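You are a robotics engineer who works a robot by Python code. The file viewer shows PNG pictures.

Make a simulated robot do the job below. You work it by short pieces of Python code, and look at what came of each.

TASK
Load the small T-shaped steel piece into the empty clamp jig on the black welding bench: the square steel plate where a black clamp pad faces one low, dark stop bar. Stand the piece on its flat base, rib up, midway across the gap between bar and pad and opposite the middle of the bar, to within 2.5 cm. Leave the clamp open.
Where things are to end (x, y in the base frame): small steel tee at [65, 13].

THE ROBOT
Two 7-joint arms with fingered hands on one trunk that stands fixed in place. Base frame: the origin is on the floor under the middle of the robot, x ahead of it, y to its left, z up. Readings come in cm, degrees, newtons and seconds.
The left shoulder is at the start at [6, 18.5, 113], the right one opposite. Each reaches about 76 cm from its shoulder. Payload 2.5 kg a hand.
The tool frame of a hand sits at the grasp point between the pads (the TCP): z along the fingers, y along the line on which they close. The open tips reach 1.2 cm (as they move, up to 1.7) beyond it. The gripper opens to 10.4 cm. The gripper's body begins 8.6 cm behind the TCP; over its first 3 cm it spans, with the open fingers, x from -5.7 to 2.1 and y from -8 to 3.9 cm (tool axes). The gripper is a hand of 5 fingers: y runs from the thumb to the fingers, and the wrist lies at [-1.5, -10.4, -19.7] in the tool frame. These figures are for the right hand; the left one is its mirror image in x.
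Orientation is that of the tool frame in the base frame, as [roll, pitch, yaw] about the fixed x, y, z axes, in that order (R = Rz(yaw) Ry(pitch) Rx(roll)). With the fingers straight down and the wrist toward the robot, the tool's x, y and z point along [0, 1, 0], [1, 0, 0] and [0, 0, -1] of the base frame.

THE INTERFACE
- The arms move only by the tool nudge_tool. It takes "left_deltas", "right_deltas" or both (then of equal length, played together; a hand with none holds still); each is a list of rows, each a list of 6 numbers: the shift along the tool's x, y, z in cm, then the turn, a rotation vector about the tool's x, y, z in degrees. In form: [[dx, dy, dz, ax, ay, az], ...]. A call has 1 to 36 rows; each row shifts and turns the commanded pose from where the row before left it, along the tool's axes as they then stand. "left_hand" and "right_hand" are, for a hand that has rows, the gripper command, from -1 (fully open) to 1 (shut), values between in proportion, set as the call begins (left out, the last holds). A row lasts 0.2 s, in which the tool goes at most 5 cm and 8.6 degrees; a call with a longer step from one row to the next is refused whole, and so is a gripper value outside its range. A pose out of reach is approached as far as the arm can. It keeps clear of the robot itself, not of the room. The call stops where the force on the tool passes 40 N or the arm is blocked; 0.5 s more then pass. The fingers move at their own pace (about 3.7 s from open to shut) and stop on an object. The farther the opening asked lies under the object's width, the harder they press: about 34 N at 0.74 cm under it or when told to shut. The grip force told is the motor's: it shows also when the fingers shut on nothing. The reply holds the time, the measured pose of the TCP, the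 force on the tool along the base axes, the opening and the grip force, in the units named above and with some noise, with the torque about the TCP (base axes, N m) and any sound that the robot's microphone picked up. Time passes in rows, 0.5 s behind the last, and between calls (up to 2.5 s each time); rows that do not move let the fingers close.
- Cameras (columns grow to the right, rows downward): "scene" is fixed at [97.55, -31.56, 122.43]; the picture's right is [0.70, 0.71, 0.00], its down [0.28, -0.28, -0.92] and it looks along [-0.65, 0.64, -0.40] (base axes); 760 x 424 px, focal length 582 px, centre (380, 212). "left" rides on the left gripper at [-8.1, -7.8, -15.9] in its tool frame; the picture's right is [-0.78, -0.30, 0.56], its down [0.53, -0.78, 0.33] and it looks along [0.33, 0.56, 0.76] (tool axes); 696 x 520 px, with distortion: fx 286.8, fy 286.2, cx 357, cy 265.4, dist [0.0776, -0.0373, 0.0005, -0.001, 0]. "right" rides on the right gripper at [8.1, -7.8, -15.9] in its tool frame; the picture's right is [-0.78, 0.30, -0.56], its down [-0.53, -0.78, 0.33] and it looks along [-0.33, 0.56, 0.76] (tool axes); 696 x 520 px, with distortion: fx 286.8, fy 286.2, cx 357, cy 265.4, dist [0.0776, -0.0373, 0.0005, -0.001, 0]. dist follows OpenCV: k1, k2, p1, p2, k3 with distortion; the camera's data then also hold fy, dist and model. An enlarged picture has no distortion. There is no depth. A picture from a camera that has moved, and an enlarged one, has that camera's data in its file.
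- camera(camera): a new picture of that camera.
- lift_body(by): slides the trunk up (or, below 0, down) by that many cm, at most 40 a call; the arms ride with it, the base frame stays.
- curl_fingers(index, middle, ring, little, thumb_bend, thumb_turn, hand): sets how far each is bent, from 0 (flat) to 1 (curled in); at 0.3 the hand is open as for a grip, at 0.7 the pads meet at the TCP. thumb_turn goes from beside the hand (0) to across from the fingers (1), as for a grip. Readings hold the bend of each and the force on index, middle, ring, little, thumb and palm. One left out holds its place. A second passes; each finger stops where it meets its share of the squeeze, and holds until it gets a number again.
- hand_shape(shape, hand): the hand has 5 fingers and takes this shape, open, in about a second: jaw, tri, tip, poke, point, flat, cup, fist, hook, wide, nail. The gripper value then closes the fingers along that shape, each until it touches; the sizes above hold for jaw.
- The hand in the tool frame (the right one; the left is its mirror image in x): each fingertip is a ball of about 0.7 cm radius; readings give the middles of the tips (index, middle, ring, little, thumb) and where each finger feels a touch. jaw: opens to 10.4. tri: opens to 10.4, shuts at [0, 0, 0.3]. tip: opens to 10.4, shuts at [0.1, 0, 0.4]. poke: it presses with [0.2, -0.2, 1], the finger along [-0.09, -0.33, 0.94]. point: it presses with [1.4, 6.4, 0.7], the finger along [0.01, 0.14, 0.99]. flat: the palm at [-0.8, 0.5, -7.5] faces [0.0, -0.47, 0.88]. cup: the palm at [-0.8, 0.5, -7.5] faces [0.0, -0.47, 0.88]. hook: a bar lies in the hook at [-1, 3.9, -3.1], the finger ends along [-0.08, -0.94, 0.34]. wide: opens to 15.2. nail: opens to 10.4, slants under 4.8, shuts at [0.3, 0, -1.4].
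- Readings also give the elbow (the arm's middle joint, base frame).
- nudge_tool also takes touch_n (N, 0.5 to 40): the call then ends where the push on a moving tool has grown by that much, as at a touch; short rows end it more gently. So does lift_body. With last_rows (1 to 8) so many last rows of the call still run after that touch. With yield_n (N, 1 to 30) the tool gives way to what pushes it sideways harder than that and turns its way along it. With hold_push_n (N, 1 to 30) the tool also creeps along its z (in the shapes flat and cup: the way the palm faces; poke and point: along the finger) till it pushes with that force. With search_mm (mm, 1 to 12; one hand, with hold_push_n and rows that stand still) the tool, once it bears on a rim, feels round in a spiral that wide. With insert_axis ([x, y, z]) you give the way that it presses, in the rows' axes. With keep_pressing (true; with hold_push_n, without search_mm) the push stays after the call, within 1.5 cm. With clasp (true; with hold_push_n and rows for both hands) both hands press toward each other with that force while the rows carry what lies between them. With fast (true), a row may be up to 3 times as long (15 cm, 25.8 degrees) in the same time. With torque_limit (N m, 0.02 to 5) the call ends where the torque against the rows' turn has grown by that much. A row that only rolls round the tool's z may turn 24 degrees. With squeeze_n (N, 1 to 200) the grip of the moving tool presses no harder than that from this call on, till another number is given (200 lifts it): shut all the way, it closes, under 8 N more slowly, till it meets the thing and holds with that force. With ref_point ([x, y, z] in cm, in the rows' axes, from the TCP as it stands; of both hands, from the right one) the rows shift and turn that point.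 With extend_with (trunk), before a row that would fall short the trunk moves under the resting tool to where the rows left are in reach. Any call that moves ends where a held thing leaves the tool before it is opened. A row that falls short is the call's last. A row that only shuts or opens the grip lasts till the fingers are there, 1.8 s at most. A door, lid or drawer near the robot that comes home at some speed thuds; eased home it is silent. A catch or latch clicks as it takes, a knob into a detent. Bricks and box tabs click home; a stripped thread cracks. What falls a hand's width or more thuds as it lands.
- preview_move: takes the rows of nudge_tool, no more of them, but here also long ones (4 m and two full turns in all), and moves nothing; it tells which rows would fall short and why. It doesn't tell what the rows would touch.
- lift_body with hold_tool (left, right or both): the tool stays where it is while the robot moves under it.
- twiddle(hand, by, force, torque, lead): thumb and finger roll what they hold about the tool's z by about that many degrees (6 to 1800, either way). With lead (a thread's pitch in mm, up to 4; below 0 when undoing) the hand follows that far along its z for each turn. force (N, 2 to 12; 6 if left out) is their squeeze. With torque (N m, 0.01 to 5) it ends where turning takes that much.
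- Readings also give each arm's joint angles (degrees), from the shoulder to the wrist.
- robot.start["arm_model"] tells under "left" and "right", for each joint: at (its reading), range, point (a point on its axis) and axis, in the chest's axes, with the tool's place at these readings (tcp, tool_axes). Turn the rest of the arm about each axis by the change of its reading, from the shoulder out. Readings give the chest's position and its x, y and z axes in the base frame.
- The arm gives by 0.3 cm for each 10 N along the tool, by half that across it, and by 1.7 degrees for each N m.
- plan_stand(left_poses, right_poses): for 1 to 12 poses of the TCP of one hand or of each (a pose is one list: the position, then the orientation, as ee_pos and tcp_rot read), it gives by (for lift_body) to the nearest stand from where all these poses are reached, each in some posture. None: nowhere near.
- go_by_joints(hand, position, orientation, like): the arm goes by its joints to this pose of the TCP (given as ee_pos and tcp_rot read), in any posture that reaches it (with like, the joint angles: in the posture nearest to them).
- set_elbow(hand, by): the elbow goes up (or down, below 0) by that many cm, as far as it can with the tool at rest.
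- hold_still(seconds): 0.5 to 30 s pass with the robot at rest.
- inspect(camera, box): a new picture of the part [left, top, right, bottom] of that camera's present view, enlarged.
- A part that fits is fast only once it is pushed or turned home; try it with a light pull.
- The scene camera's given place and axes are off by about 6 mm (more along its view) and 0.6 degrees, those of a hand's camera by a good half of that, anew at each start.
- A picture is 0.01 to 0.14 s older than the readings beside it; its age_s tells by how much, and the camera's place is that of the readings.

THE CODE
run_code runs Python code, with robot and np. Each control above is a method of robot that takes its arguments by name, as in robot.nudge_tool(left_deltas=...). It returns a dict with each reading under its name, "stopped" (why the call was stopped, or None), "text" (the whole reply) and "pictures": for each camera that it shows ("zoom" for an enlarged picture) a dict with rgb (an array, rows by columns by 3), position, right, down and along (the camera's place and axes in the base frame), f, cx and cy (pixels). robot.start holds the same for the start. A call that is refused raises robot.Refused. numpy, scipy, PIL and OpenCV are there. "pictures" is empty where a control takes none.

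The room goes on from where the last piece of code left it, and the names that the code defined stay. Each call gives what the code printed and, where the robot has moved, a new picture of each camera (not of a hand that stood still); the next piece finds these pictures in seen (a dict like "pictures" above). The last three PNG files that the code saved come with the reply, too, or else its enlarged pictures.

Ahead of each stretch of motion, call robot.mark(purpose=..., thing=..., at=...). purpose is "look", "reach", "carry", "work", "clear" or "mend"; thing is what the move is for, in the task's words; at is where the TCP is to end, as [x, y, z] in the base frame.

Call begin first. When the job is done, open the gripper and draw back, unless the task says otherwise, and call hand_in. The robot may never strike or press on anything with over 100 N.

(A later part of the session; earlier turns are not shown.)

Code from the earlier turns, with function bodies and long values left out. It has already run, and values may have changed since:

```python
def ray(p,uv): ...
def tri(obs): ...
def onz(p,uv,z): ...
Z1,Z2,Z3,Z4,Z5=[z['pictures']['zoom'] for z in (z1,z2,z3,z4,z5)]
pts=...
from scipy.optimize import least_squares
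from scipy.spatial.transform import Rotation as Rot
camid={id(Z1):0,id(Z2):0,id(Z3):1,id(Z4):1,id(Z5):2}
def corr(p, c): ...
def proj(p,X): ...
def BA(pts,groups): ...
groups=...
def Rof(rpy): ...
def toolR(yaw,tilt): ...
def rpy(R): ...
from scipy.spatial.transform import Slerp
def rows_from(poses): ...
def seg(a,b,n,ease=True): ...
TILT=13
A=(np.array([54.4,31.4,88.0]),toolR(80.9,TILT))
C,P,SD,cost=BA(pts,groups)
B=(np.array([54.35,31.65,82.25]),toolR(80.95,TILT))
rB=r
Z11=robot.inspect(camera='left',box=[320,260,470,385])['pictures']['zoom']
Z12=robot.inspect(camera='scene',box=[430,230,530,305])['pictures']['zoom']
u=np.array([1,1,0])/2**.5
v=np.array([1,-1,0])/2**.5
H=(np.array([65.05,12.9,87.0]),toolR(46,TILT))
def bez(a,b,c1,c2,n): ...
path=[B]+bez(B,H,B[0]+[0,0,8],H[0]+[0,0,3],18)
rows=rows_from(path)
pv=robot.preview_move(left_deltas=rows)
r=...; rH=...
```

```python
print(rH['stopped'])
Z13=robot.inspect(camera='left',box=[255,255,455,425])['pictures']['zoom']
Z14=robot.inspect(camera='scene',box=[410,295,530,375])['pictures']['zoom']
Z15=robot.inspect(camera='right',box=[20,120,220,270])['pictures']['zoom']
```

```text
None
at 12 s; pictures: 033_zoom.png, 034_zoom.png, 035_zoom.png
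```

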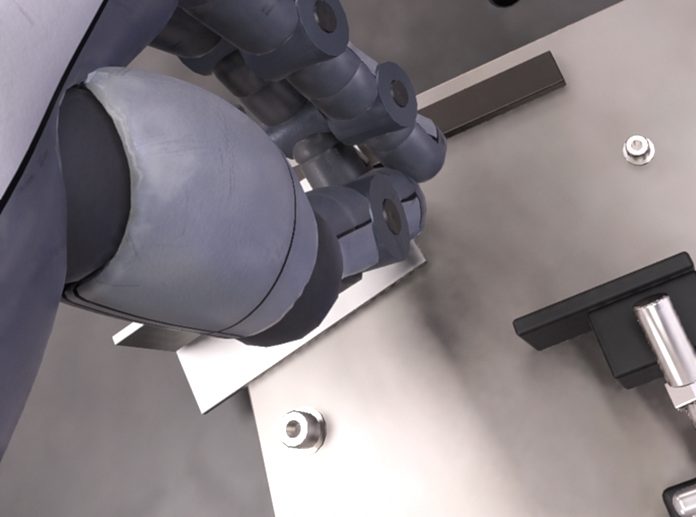

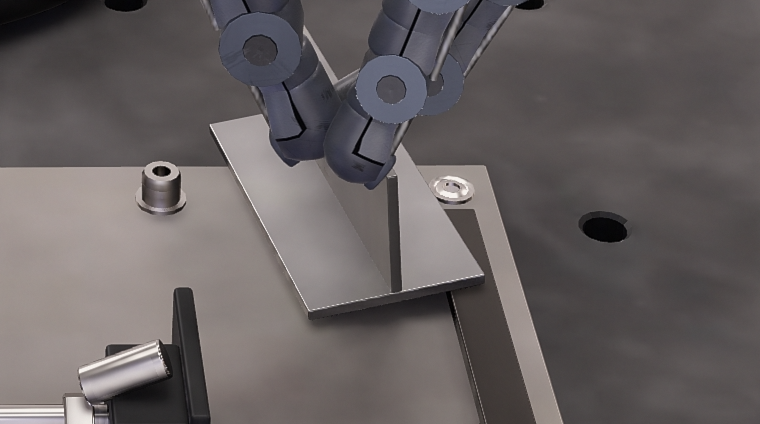

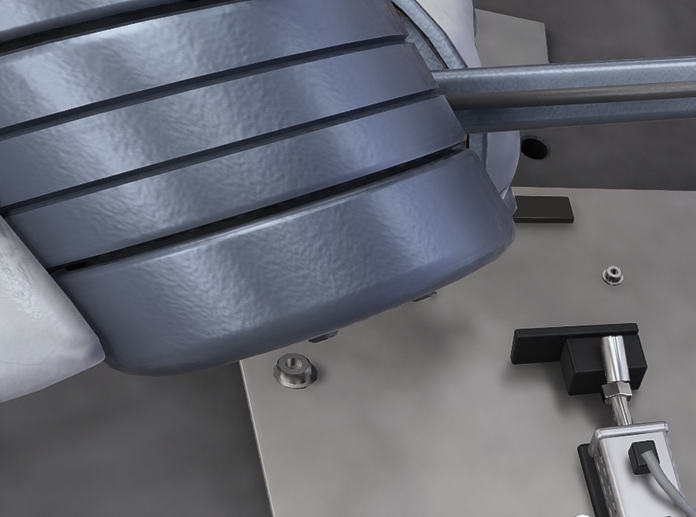

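```python
camid.update({id(Z13):1,id(Z14):0})
pts['pin small'].append((Z13,(637,146)))
pts['pin big'].append((Z13,(294,429)))
pts['bar c'].append((Z13,(564,80)))
pts['bar d'].append((Z13,(549,51)))
C,P,SD,cost=BA(pts,groups)
print(np.round(C,2),cost)
for k in ['bar a','bar b','bar c','bar d','pad top1','pad top2','pin small','pin big','plate c2']:
    print(k,np.round(P[k],2),round(P[k]@u,2),round(P[k]@v,2))
L,W,T,HH=7.47/2,3.96/2,0.25,3.28
def fit_tee(obs,x0):
    def res(x):
        R=Rof(x[3:]);return np.concatenate([proj(corr(p,C[c]),x[:3]+R@np.array(m))-uv for p,c,m,uv in obs])
    s=least_squares(res,x0);return s.x,np.round(s.fun.reshape(-1,2),1)
obs=[(Z14,0,(L,-W,T),(309,311)),(Z14,0,(L,W,T),(484,274)),(Z14,0,(-L,-W,T),(210,125)),(Z14,0,(L,0,HH),(392,175)),(Z14,0,(L,0,T),(396,291)),
     (Z13,1,(-L,-W,T),(202,413)),(Z13,1,(L,-W,T),(426,261)),(Z13,1,(-L,0,HH),(114,340)),(Z13,1,(-L,-.12,T),(177,350))]
x,rs=fit_tee(obs,np.array([62,17,81.4,5,0,-35.]));print(np.round(x,2),rs.tolist())
Rt=Rof(x[3:]);teeT=(x[:3],Rt)
for m in [(L,-W,0),(L,W,0),(-L,-W,0),(-L,W,0),(0,0,0),(0,0,HH)]:
    X=x[:3]+Rt@m;print(m,np.round(X,2),round(X@u,2),round(X@v,2))
```

```text
[[-0.3  -0.54  0.99  0.32  0.26  0.37]
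 [-0.35  0.24 -0.01 -0.13 -0.24 -0.13]
 [-0.18 -0.26  0.25  0.09 -0.02  0.03]] 10.025996435572893
bar a [63.98 18.11 81.84] 58.05 32.44
bar b [64.72 18.82 81.84] 59.07 32.45
bar c [70.28 11.8  81.84] 58.04 41.35
bar d [71.   12.51 81.84] 59.05 41.36
pad top1 [63.6   9.99 83.76] 52.03 37.91
pad top2 [66.51  7.05 83.81] 52.01 42.04
pin small [69.1   9.36 81.97] 55.49 42.24
pin big [59.15 14.55 82.31] 52.12 31.54
plate c2 [63.59 20.91 81.46] 59.75 30.18
[ 62.4   17.06  81.69   5.34  -1.5  -34.29] [[-1.0, -0.0], [1.0, 0.7], [0.4, 0.2], [-0.7, -1.4], [0.8, 1.8], [-0.2, 0.1], [1.4, -0.9], [-1.8, 0.4], [-0.5, 0.8]]
(3.735, -1.98, 0) [64.38 13.32 81.61] 54.94 36.1
(3.735, 1.98, 0) [66.59 16.59 81.97] 58.81 35.36
(-3.735, -1.98, 0) [58.21 17.53 81.41] 53.55 28.76
(-3.735, 1.98, 0) [60.42 20.79 81.78] 57.43 28.02
(0, 0, 0) [62.4  17.06 81.69] 56.18 32.06
(0, 0, 3.28) [62.15 16.86 84.96] 55.87 32.03
at 12 s; pictures: none, as the robot has not moved
```

```python
obs0=[(Z12,0,(L,-W,T),(423,345)),(Z12,0,(L,W,T),(538,299)),(Z12,0,(-L,-W,T),(226,222)),(Z12,0,(L,0,HH),(492,213)),(Z12,0,(L,0,T),(481,320)),
      (Z11,1,(-L,-W,T),(100,445)),(Z11,1,(L,-W,T),(521,284)),(Z11,1,(L,W,T),(431,77)),(Z11,1,(L,0,HH),(434,99))]
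x0,rs=fit_tee(obs0,np.array([54.5,31.6,80,0,0,-10.]));print(np.round(x0,2),rs.tolist())
R0=Rof(x0[3:]);Rb=Rof(rB['left_tcp_rot'])
print('TCP in tee',np.round(R0.T@(np.array(rB['left_ee_pos'])-x0[:3]),2))
for t in rB['left_fingertips']: print(np.round(R0.T@(np.array(rB['left_ee_pos'])+Rb@t-x0[:3]),2))
Rrel=toolR(90,12)
G=(x[:3]+Rt@np.array([-0.08,0.05,1.9]),Rt@Rrel)
print(G[0],rpy(G[1]),G[0]+G[1]@np.array([1.5,-10.4,-19.7]))
```

```text
[ 54.44  31.59  80.28  -0.78  -0.54 -12.18] [[-1.1, -1.4], [1.6, 1.5], [0.6, 0.6], [-0.7, 0.3], [0.5, 1.8], [-2.5, 2.2], [0.7, 0.0], [0.6, -3.0], [-0.6, 0.4]]
TCP in tee [-0.21 -0.01  1.9 ]
[0.72 0.53 1.7 ]
[-1.05  0.51  1.47]
[-3.84 -0.97  6.99]
[-5.03 -1.17  7.41]
[-0.13 -0.7   1.7 ]
[62.21882836 17.02775789 83.58517821] [174.51346191  13.45036395 144.57182639] [ 50.40889036  10.4131072  101.3410719 ]
at 12 s; pictures: none, as the robot has not moved
```

```python
Rrel=toolR(92,12)
G=(x[:3]+Rt@np.array([-0.08,0.03,1.9]),Rt@Rrel)
G0=(G[0]+Rt@np.array([0,0,3.3]),G[1])
path=[H]+bez(H,G0,H[0]+[-0.6,1.0,0.5],G0[0]+[0,0,0.9],7)+seg(G0,G,6)
rows=rows_from(path)
pv=robot.preview_move(left_deltas=rows);print(pv['text'])
def brief(r): print(r['t'],r['stopped'],r['left_ee_pos'],'F',r.get('left_mean force',r['left_force']),'w',r['left_grip_width'],'g',r['left_grasp_force'],r['left_finger forces'],[r['left_fingertips'][i] for i in (0,1,4)],r['left_bend'])
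if 'every row is in reach' in pv['text']:
    robot.mark(purpose='mend',thing='small steel tee',at=[float(a) for a in np.round(G[0],1)])
    r=robot.nudge_tool(left_deltas=rows,left_hand=0.52,squeeze_n=200);brief(r)
    rG0=r
    if r['stopped'] is None and np.linalg.norm(r['left_force'])<4 and max(r['left_finger forces'])<1:
        r=robot.nudge_tool(left_deltas=[[0]*6]*2,left_hand=1);brief(r)
        for i in range(3):
            r=robot.hold_still(seconds=0.5);brief(r)
    rG=r;print(r['text'])
```

```text
every row is in reach
left fingertips at the last pose, as now bent (base frame): [[63.2, 16.7, 83.5], [61.8, 17.9, 83.2], [58.3, 18.1, 89.0], [57.2, 18.7, 89.3], [62.0, 16.5, 83.4]]
14.5 None [62.27, 17.0, 83.67] F [-0.1, 0.2, 0.6] w 2.43 g 0.0 [0.1, 0.0, 0.1, 0.0, 0.0, 0.0] [[-0.87, 1.94, 0.37], [0.94, 1.95, 0.45], [0.03, -2.04, 0.27]] [0.6, 0.61, 0.95, 0.96, 0.61, 1.0]
16.6 None [62.25, 17.0, 83.72] F [0.02, 0.31, 0.36] w 0.0 g 34.4 [16.7, 16.0, 0.1, 0.0, 32.5, 0.0] [[-0.99, 0.36, 0.43], [0.78, 0.47, 0.41], [-0.11, -0.61, 0.19]] [0.7, 0.71, 1.0, 1.0, 0.7, 1.0]
17.1 None [62.25, 17.0, 83.72] F [-0.66, -0.23, 0.66] w 0.0 g 34.0 [16.7, 15.9, 0.1, 0.0, 32.5, 0.0] [[-0.99, 0.36, 0.43], [0.78, 0.47, 0.41], [-0.11, -0.61, 0.19]] [0.7, 0.71, 1.0, 1.0, 0.7, 1.0]
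17.6 None [62.25, 17.0, 83.72] F [-0.64, 0.19, 0.4] w 0.0 g 34.2 [16.5, 16.1, 0.0, 0.0, 32.5, 0.0] [[-0.99, 0.36, 0.43], [0.78, 0.47, 0.41], [-0.11, -0.61, 0.19]] [0.7, 0.71, 1.0, 1.0, 0.7, 1.0]
18.1 None [62.25, 17.0, 83.72] F [-0.92, 0.1, 0.09] w 0.0 g 34.2 [16.6, 16.0, 0.1, 0.0, 32.5, 0.0] [[-0.99, 0.36, 0.43], [0.78, 0.47, 0.41], [-0.11, -0.61, 0.19]] [0.7, 0.71, 1.0, 1.0, 0.7, 1.0]
t: 18.1
left_ee_pos: [62.25, 17.0, 83.72]
left_tcp_rot: [174.7, 13.6, 146.5]
left_force: [-0.6, 1.5, 0.9]
left_mean force: [-0.92, 0.1, 0.09]
left_ft_torque: [0.05, -0.04, 0.01]
left_grip_width: 0.0
left_grasp_force: 34.2
left_shape: tri
left_bend: [0.7, 0.71, 1.0, 1.0, 0.7, 1.0]
left_finger forces: [16.6, 16.0, 0.1, 0.0, 32.5, 0.0]
left_fingertips: [[-0.99, 0.36, 0.43], [0.78, 0.47, 0.41], [2.45, -0.39, -6.64], [3.73, -0.49, -7.01], [-0.11, -0.61, 0.19]]
left_touch: [[-0.78, -0.06, 0.37], [0.85, 0.12, 0.28], -, -, [0.04, -0.15, 0.35]]
left_joint angles: [53.3, 12.6, -45.3, 65.1, 0.0, -87.4, 91.8]
left_elbow: [27.98, 22.91, 98.31]
right_ee_pos: [52.47, -7.49, 107.61]
right_tcp_rot: [-180.0, 0.0, 90.1]
right_force: [-0.4, 0.2, 0.6]
right_mean force: [-0.37, -0.09, 0.09]
right_ft_torque: [0.02, 0.01, -0.01]
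right_grip_width: 10.37
right_grasp_force: 0.0
right_shape: jaw
right_bend: [0.3, 0.3, 0.3, 0.3, 0.3, 0.97]
right_finger forces: [0.1, 0.1, 0.0, 0.1, 0.0, 0.0]
right_fingertips: [[0.6, 5.85, 0.3], [-1.03, 5.86, 0.42], [-2.92, 5.86, 0.08], [-4.31, 5.72, -1.96], [0.07, -5.88, 0.23]]
right_joint angles: [96.7, 28.5, -69.0, 91.1, -116.3, 95.3, -123.6]
right_elbow: [30.38, -29.56, 116.59]
trunk travel left (down, up): [-52.5, 41.5]
chest position: [-0.03, -0.05, 113.14]
chest axes: [[1.0, 0.0, 0.0001], [0.0, 1.0, 0.0], [-0.0001, 0.0, 1.0]]
at 18 s; pictures: scene, left
```

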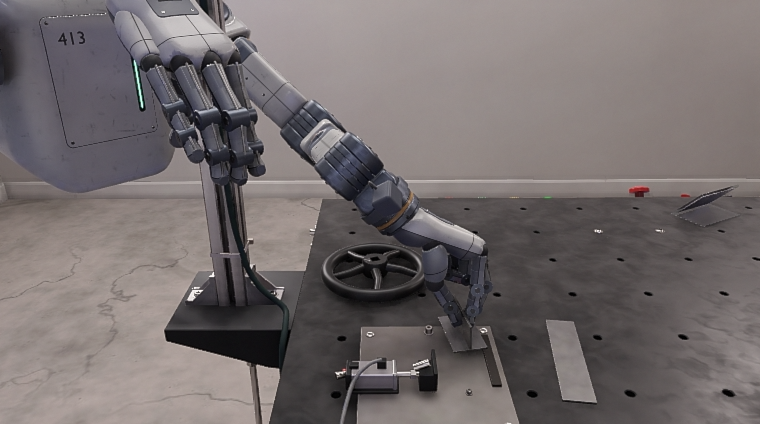

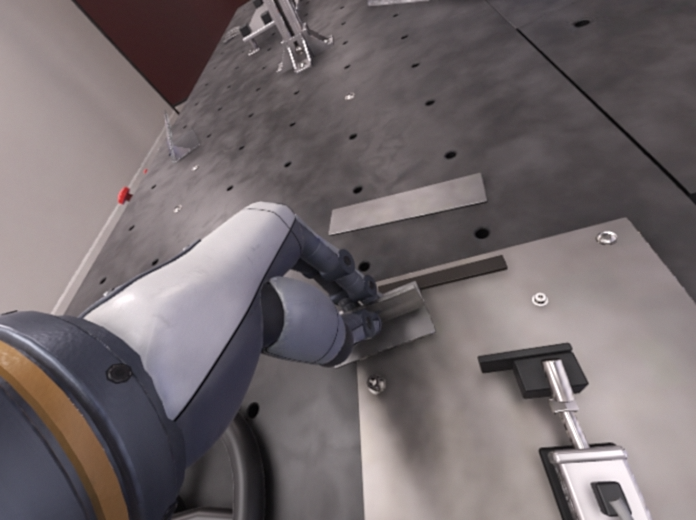

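```python
Z16=robot.inspect(camera='left',box=[320,260,470,385])['pictures']['zoom']
Z17=robot.inspect(camera='scene',box=[410,295,530,375])['pictures']['zoom']
Z18=robot.inspect(camera='left',box=[430,210,650,400])['pictures']['zoom']
```

```text
at 18 s; pictures: 043_zoom.png, 044_zoom.png, 045_zoom.png
```

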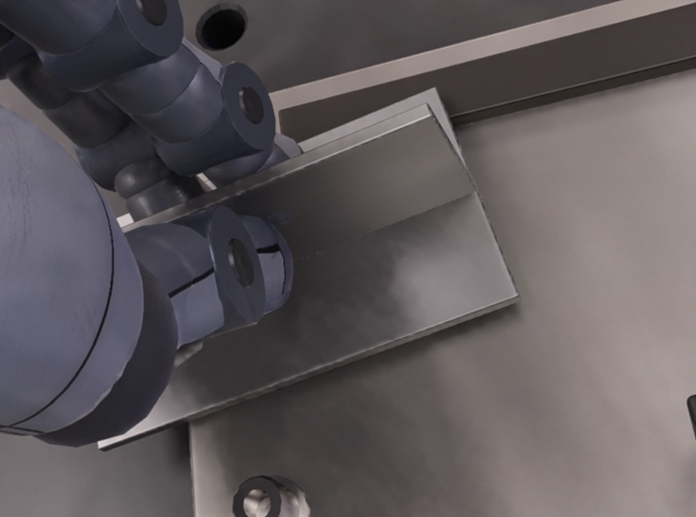

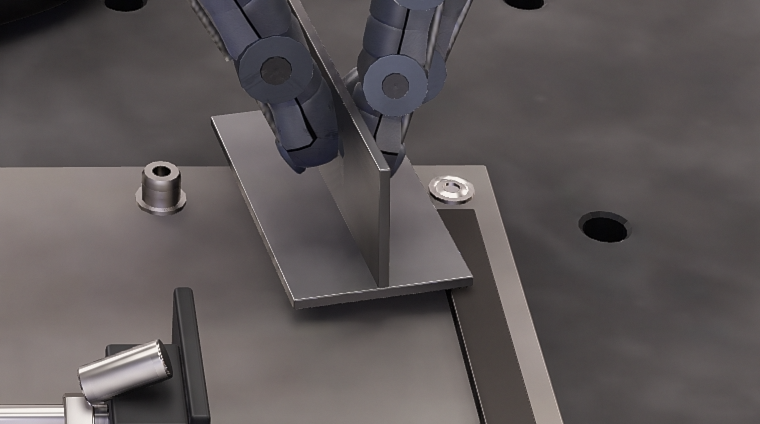

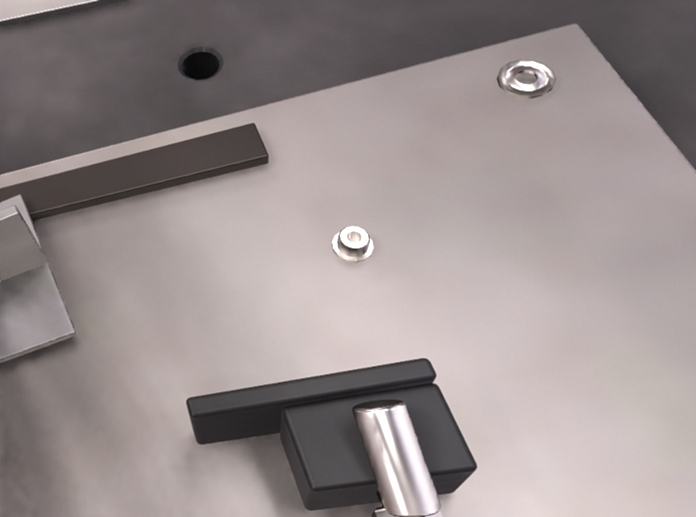

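```python
camid.update({id(Z16):1,id(Z18):1,id(Z17):0})
pts['pin small'].append((Z18,(354,236)))
pts['pin big'].append((Z16,(257,502)))
pts['bar c'].append((Z18,(268,155)))
pts['bar d'].append((Z18,(255,123)))
pts['bar b'].append((Z16,(279,110)))
pts['plate c3'].append((Z18,(577,24)))
C,P,SD,cost=BA(pts,groups)
print(np.round(C,2),cost)
for k in ['bar a','bar b','bar c','bar d','pad top1','pad top2','pin small','pin big','plate c2']:
    print(k,np.round(P[k],2),round(P[k]@u,2),round(P[k]@v,2))
padf=[onz(corr(Z18,C[1]),uv,P['pad top1'][2]) for uv in [(187,398),(430,358)]]
print('pad face',[(round(p@u,2),round(p@v,2)) for p in padf])
obs=[(Z17,0,(L,-W,T),(294,301)),(Z17,0,(L,W,T),(472,277)),(Z17,0,(-L,-W,T),(211,117)),(Z17,0,(L,0,HH),(385,169)),(Z17,0,(L,0,T),(383,287)),
     (Z16,1,(-L,-W,T),(99,448)),(Z16,1,(L,-W,T),(518,295)),(Z16,1,(L,W,T),(435,87)),(Z16,1,(L,0,HH),(429,108))]
x,rs=fit_tee(obs,np.array([62,17,81.4,5,0,-35.]));print(np.round(x,2),rs.tolist())
Rt=Rof(x[3:]);Rg=Rof(rG['left_tcp_rot']);pg=np.array(rG['left_ee_pos'])
p_rel=Rt.T@(pg-x[:3]);R_rel=Rt.T@Rg;print(np.round(p_rel,2),np.round(rpy(R_rel),1))
um=(np.mean([p@u for p in padf])+(P['bar a']@u+P['bar c']@u)/2)/2;vm=np.mean([P['bar '+k]@v for k in 'abcd'])
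tgt=um*u+vm*v+np.array([0,0,P['plate c2'][2]]);Rtg=Rof([0,0,-45])
D=(tgt+Rtg@p_rel,Rtg@R_rel);print(um,vm,tgt,D[0],rpy(D[1]))
```

```text
[[-0.31 -0.55  0.85  0.32  0.2   0.37]
 [-0.57  0.31 -0.04 -0.14  0.13 -0.29]
 [-0.03 -0.23  0.13  0.07  0.03 -0.07]] 26.752001836844723
bar a [63.94 18.02 81.84] 57.96 32.48
bar b [64.69 18.73 81.84] 58.99 32.5
bar c [70.28 11.71 81.84] 57.97 41.42
bar d [71.   12.4  81.84] 58.97 41.44
pad top1 [63.59  9.88 83.78] 51.96 37.98
pad top2 [66.51  6.94 83.84] 51.94 42.13
pin small [69.1   9.27 82.01] 55.42 42.31
pin big [59.14 14.47 82.33] 52.05 31.59
plate c2 [63.55 20.84 81.47] 59.67 30.2
pad face [(np.float64(52.15), np.float64(37.99)), (np.float64(52.12), np.float64(42.15))]
[ 62.27  16.88  81.75   2.34  -2.2  -36.81] [[-0.6, -0.1], [1.0, 0.6], [-0.0, 1.2], [-0.6, -1.3], [0.5, 2.2], [-2.9, 1.3], [0.9, 0.5], [0.5, -1.8], [-0.3, -0.3]]
[-0.01  0.17  1.97] [ 177.    11.3 -176.3]
55.049917230928216 36.956681861868574 [65.05849013 12.79384942 81.46896937] [65.17035104 12.91843237 83.43777644] [176.95357495  11.26296508 138.74593699]
at 18 s; pictures: none, as the robot has not moved
```

```python
D0=(D[0]+np.array([0,0,0.8]),D[1])
path=[G]+bez(G,D0,G[0]+[0,0,1.6],D0[0]+[-0.3,0.4,0.8],10)
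rows=rows_from(path)
pv=robot.preview_move(left_deltas=rows);print(pv['text'])
if 'every row is in reach' in pv['text']:
    robot.mark(purpose='carry',thing='small steel tee',at=[float(a) for a in np.round(D[0],1)])
    r=robot.nudge_tool(left_deltas=rows);brief(r);rD0=r
    Z19=robot.inspect(camera='left',box=[300,245,500,410])['pictures']['zoom']
    Z20=robot.inspect(camera='scene',box=[400,315,530,400])['pictures']['zoom']
```

```text
every row is in reach
left fingertips at the last pose, as now bent (base frame): [[66.2, 12.6, 84.1], [65.0, 13.7, 83.8], [61.9, 14.8, 90.3], [60.9, 15.5, 90.4], [64.8, 12.4, 84.1]]
20.4 None [65.31, 12.87, 84.39] F [-0.3, 0.2, -0.9] w 0.0 g 34.0 [17.4, 15.7, 0.0, 0.0, 33.1, 0.0] [[-0.87, 0.33, 0.38], [0.78, 0.47, 0.41], [0.01, -0.68, 0.21]] [0.7, 0.71, 1.0, 1.0, 0.7, 1.0]
at 20 s; pictures: scene, left, 048_zoom.png, 049_zoom.png
```

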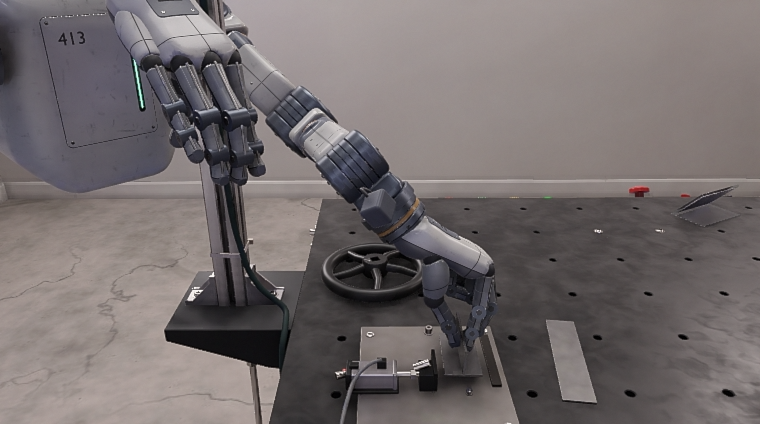

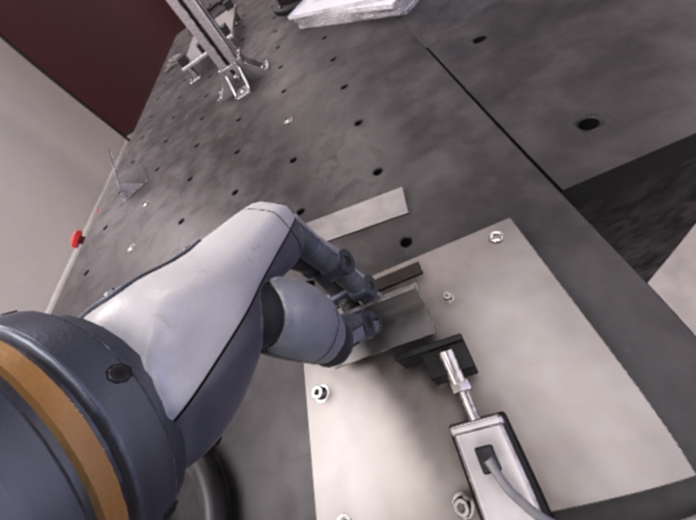

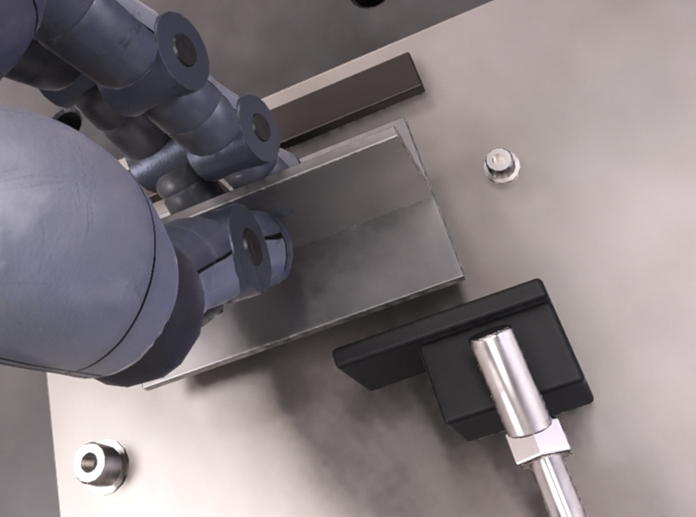

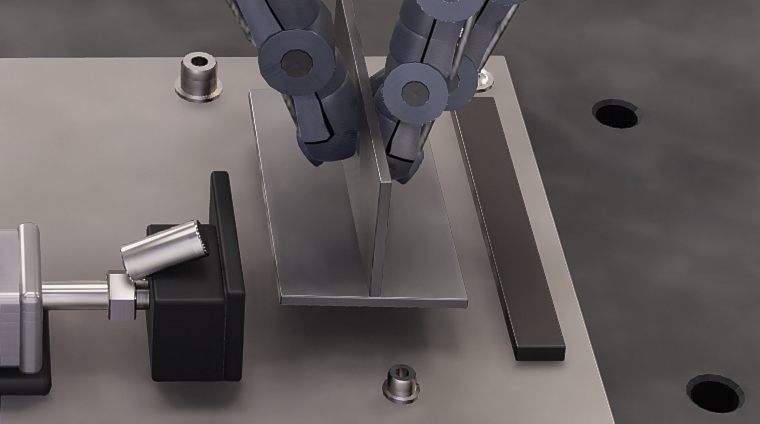

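```python
obs=[(Z20,0,(L,-W,T),(280,296)),(Z20,0,(L,W,T),(467,300)),(Z20,0,(-L,-W,T),(250,90)),(Z20,0,(L,0,HH),(386,181)),(Z20,0,(L,0,T),(375,297)),
     (Z19,1,(-L,-W,T),(144,388)),(Z19,1,(L,-W,T),(464,277)),(Z19,1,(L,W,T),(403,118)),(Z19,1,(L,0,HH),(396,130))]
x,rs=fit_tee(obs,np.array([65,13,82,0,0,-45.]));print(np.round(x,2),rs.tolist(),x[:3]@u-um,x[:3]@v-vm)
err=tgt-x[:3]
if np.linalg.norm(err[:2])<0.6 and max(abs(x[3]),abs(x[4]),abs(x[5]+45))<4:
    E1=(D0[0]+np.array([err[0],err[1],-0.5]),D0[1]);E2=(E1[0]+np.array([0,0,err[2]+0.5-0.4]),D0[1])
    rows=rows_from([D0]+seg(D0,E1,2,False)+seg(E1,E2,7,False))
    robot.mark(purpose='carry',thing='small steel tee',at=[float(a) for a in np.round(D[0],1)])
    r=robot.nudge_tool(left_deltas=rows,touch_n=3);brief(r);rD=r;print(r['text'][:400])
    Z21=robot.inspect(camera='left',box=[300,245,500,410])['pictures']['zoom']
    Z22=robot.inspect(camera='scene',box=[400,315,530,400])['pictures']['zoom']
```

```text
[ 65.1   12.77  82.33  -1.63  -0.36 -45.56] [[0.5, 0.0], [1.0, 0.7], [0.6, 0.5], [-0.1, -1.5], [-0.8, 1.4], [-2.5, 1.9], [0.6, -0.5], [0.9, -0.9], [0.1, 0.4]] 0.008312456624715026 0.04581169896287207
22.5 stopped in row 8 (left hand): the force on the tool changed by as much as was asked; the commanded pose now lies on the row's line, as far along as the tool got [65.13, 12.73, 83.44] F [0.2, 0.2, 1.1] w 0.0 g 33.5 [17.5, 16.6, 0.1, 0.1, 34.0, 0.0] [[-0.87, 0.33, 0.38], [0.78, 0.47, 0.41], [0.01, -0.68, 0.21]] [0.7, 0.71, 1.0, 1.0, 0.7, 1.0]
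t: 22.5
left_ee_pos: [65.13, 12.73, 83.44]
left_tcp_rot: [176.8, 11.5, 138.9]
left_force: [0.2, 0.2, 1.1]
left_ft_torque: [0.05, -0.05, 0.02]
left_grip_width: 0.0
left_grasp_force: 33.5
left_shape: tri
left_bend: [0.7, 0.71, 1.0, 1.0, 0.7, 1.0]
left_finger forces: [17.5, 16.6, 0.1, 0.1, 34.0, 0.0]
left_fingertips: [[-0.87, 0.33, 0.38], [0.78, 0.47, 0.41], [2.45, -0.39, -6.64], [3.73, -0.49, -7.01]
at 23 s; pictures: scene, left, 052_zoom.png, 053_zoom.png
```

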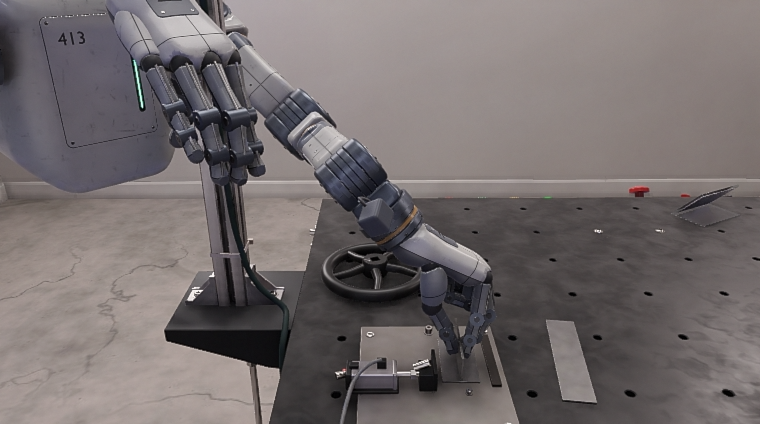

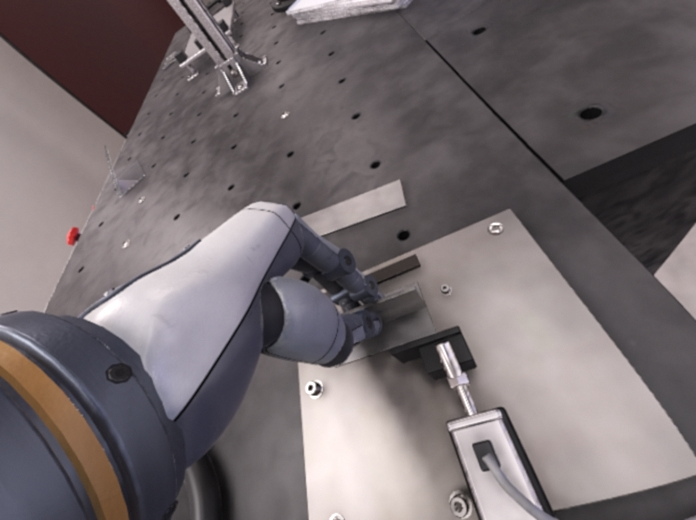

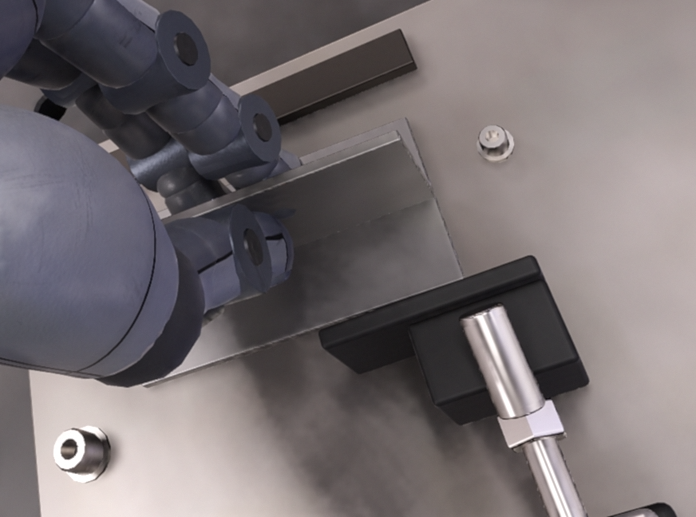

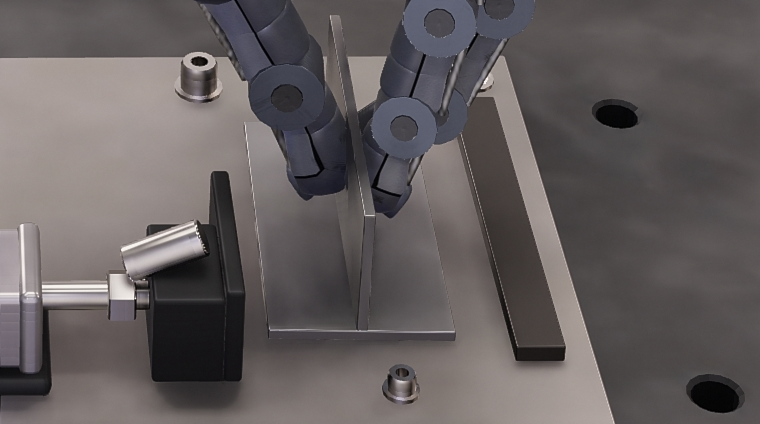

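```python
E=(np.array(rD['left_ee_pos']),Rof(rD['left_tcp_rot']))
U=(E[0]+np.array([0,0,4.5]),E[1])
F=(np.array([59,21,97.]),toolR(45,11))
rows1=[[0]*6]*4+rows_from([E]+seg(E,U,5))
rows2=rows_from([U]+bez(U,F,U[0]+[0,0,4],F[0]+[2.5,-3.5,-1.5],9))
pv=robot.preview_move(left_deltas=rows1+rows2);print(pv['text'])
if 'every row is in reach' in pv['text']:
    robot.mark(purpose='clear',thing='small steel tee',at=[59,21,97])
    r=robot.nudge_tool(left_deltas=rows1,left_hand=0.7);brief(r)
    if r['stopped'] is None and max(r['left_finger forces'])<1:
        r=robot.nudge_tool(left_deltas=rows2,left_hand=-1);brief(r)
    Z23=robot.inspect(camera='scene',box=[400,315,530,400])['pictures']['zoom']
    Z24=robot.inspect(camera='right',box=[60,150,280,315])['pictures']['zoom']
```

```text
every row is in reach
left fingertips at the last pose, as now bent (base frame): [[60.0, 20.7, 96.8], [59.0, 22.1, 96.5], [56.2, 23.6, 103.0], [55.3, 24.4, 103.2], [58.6, 20.7, 96.8]]
25.3 None [65.14, 13.03, 87.85] F [-0.4, -0.3, -0.2] w 1.55 g 0.1 [0.1, 0.1, 0.0, 0.0, 0.1, 0.0] [[-0.88, 1.53, 0.32], [0.95, 1.5, 0.42], [0.03, -1.61, 0.33]] [0.63, 0.64, 0.95, 0.96, 0.64, 1.0]
27.6 None [59.13, 21.13, 97.02] F [0.9, -0.3, 0.1] w 9.54 g 0.0 [0.0, 0.0, 0.1, 0.0, 0.0, 0.0] [[-0.94, 5.83, 0.3], [0.97, 5.92, 0.38], [0.05, -5.86, 0.08]] [0.31, 0.3, 0.95, 0.96, 0.35, 0.97]
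at 29 s; pictures: scene, left, 058_zoom.png, 059_zoom.png
```

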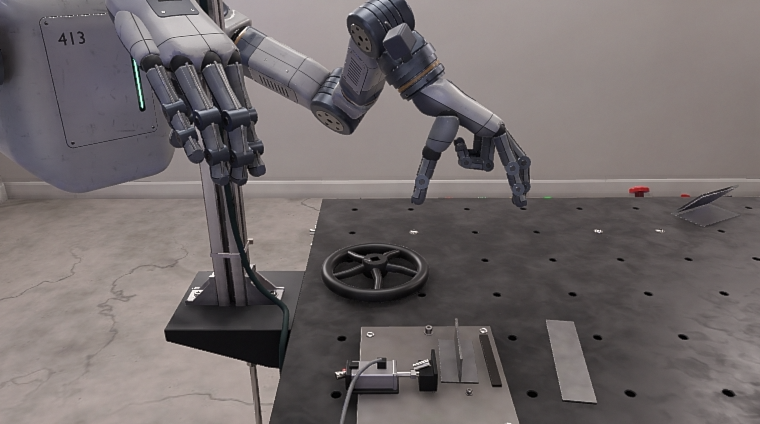

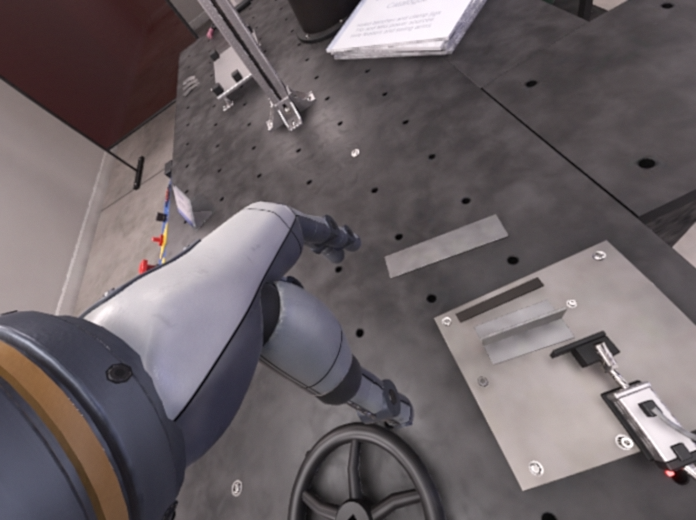

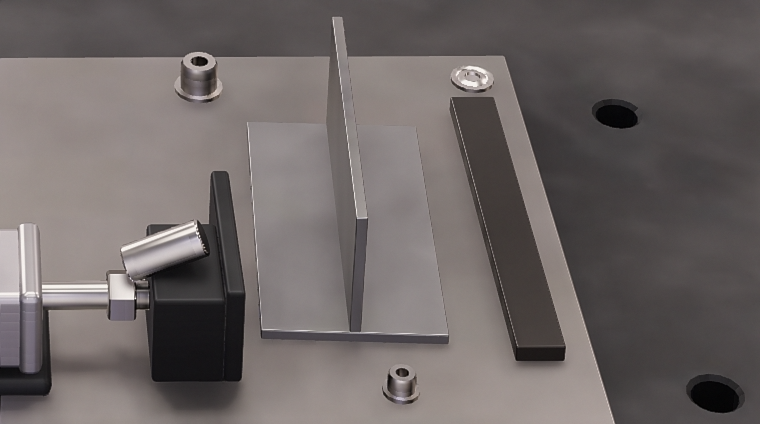

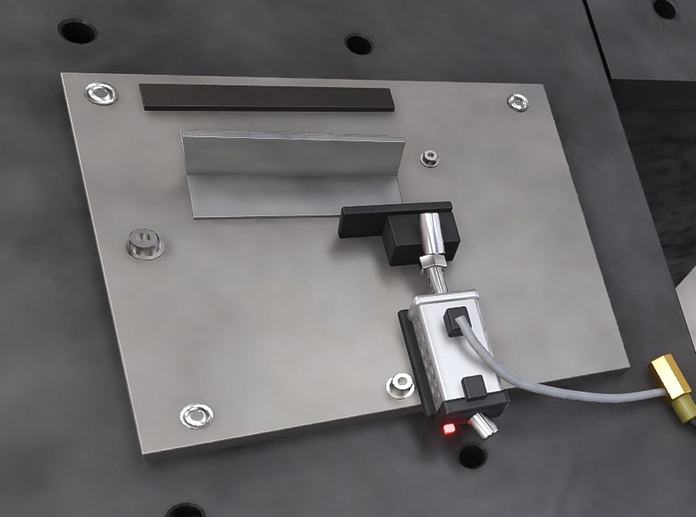

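```python
obs=[(Z23,0,(L,-W,T),(261,331)),(Z23,0,(L,W,T),(448,335)),(Z23,0,(-L,-W,T),(247,122)),(Z23,0,(-L,W,T),(416,127)),(Z23,0,(L,0,HH),(362,219)),(Z23,0,(-L,0,HH),(337,17)),
     (Z24,2,(-L,-W,T),(194,217)),(Z24,2,(-L,0,HH),(182,134)),(Z24,2,(L,0,HH),(405,139))]
x,rs=fit_tee(obs,np.array([65,13,81.5,0,0,-45.]));print(np.round(x,2),rs.tolist(),'off across',round(x[:3]@u-um,2),'along',round(x[:3]@v-vm,2))
```

```text
[ 6.500e+01  1.257e+01  8.146e+01  1.200e-01 -7.000e-02 -4.799e+01] [[-0.0, 0.7], [0.8, 2.1], [-0.3, 0.7], [-0.3, -0.1], [-0.4, -1.8], [-0.2, -1.2], [-0.4, 0.0], [-0.2, -0.9], [0.2, 0.3]] off across -0.2 along 0.12
at 29 s; pictures: none, as the robot has not moved
```

Request:
hand_in()

```text
Handed in.
```

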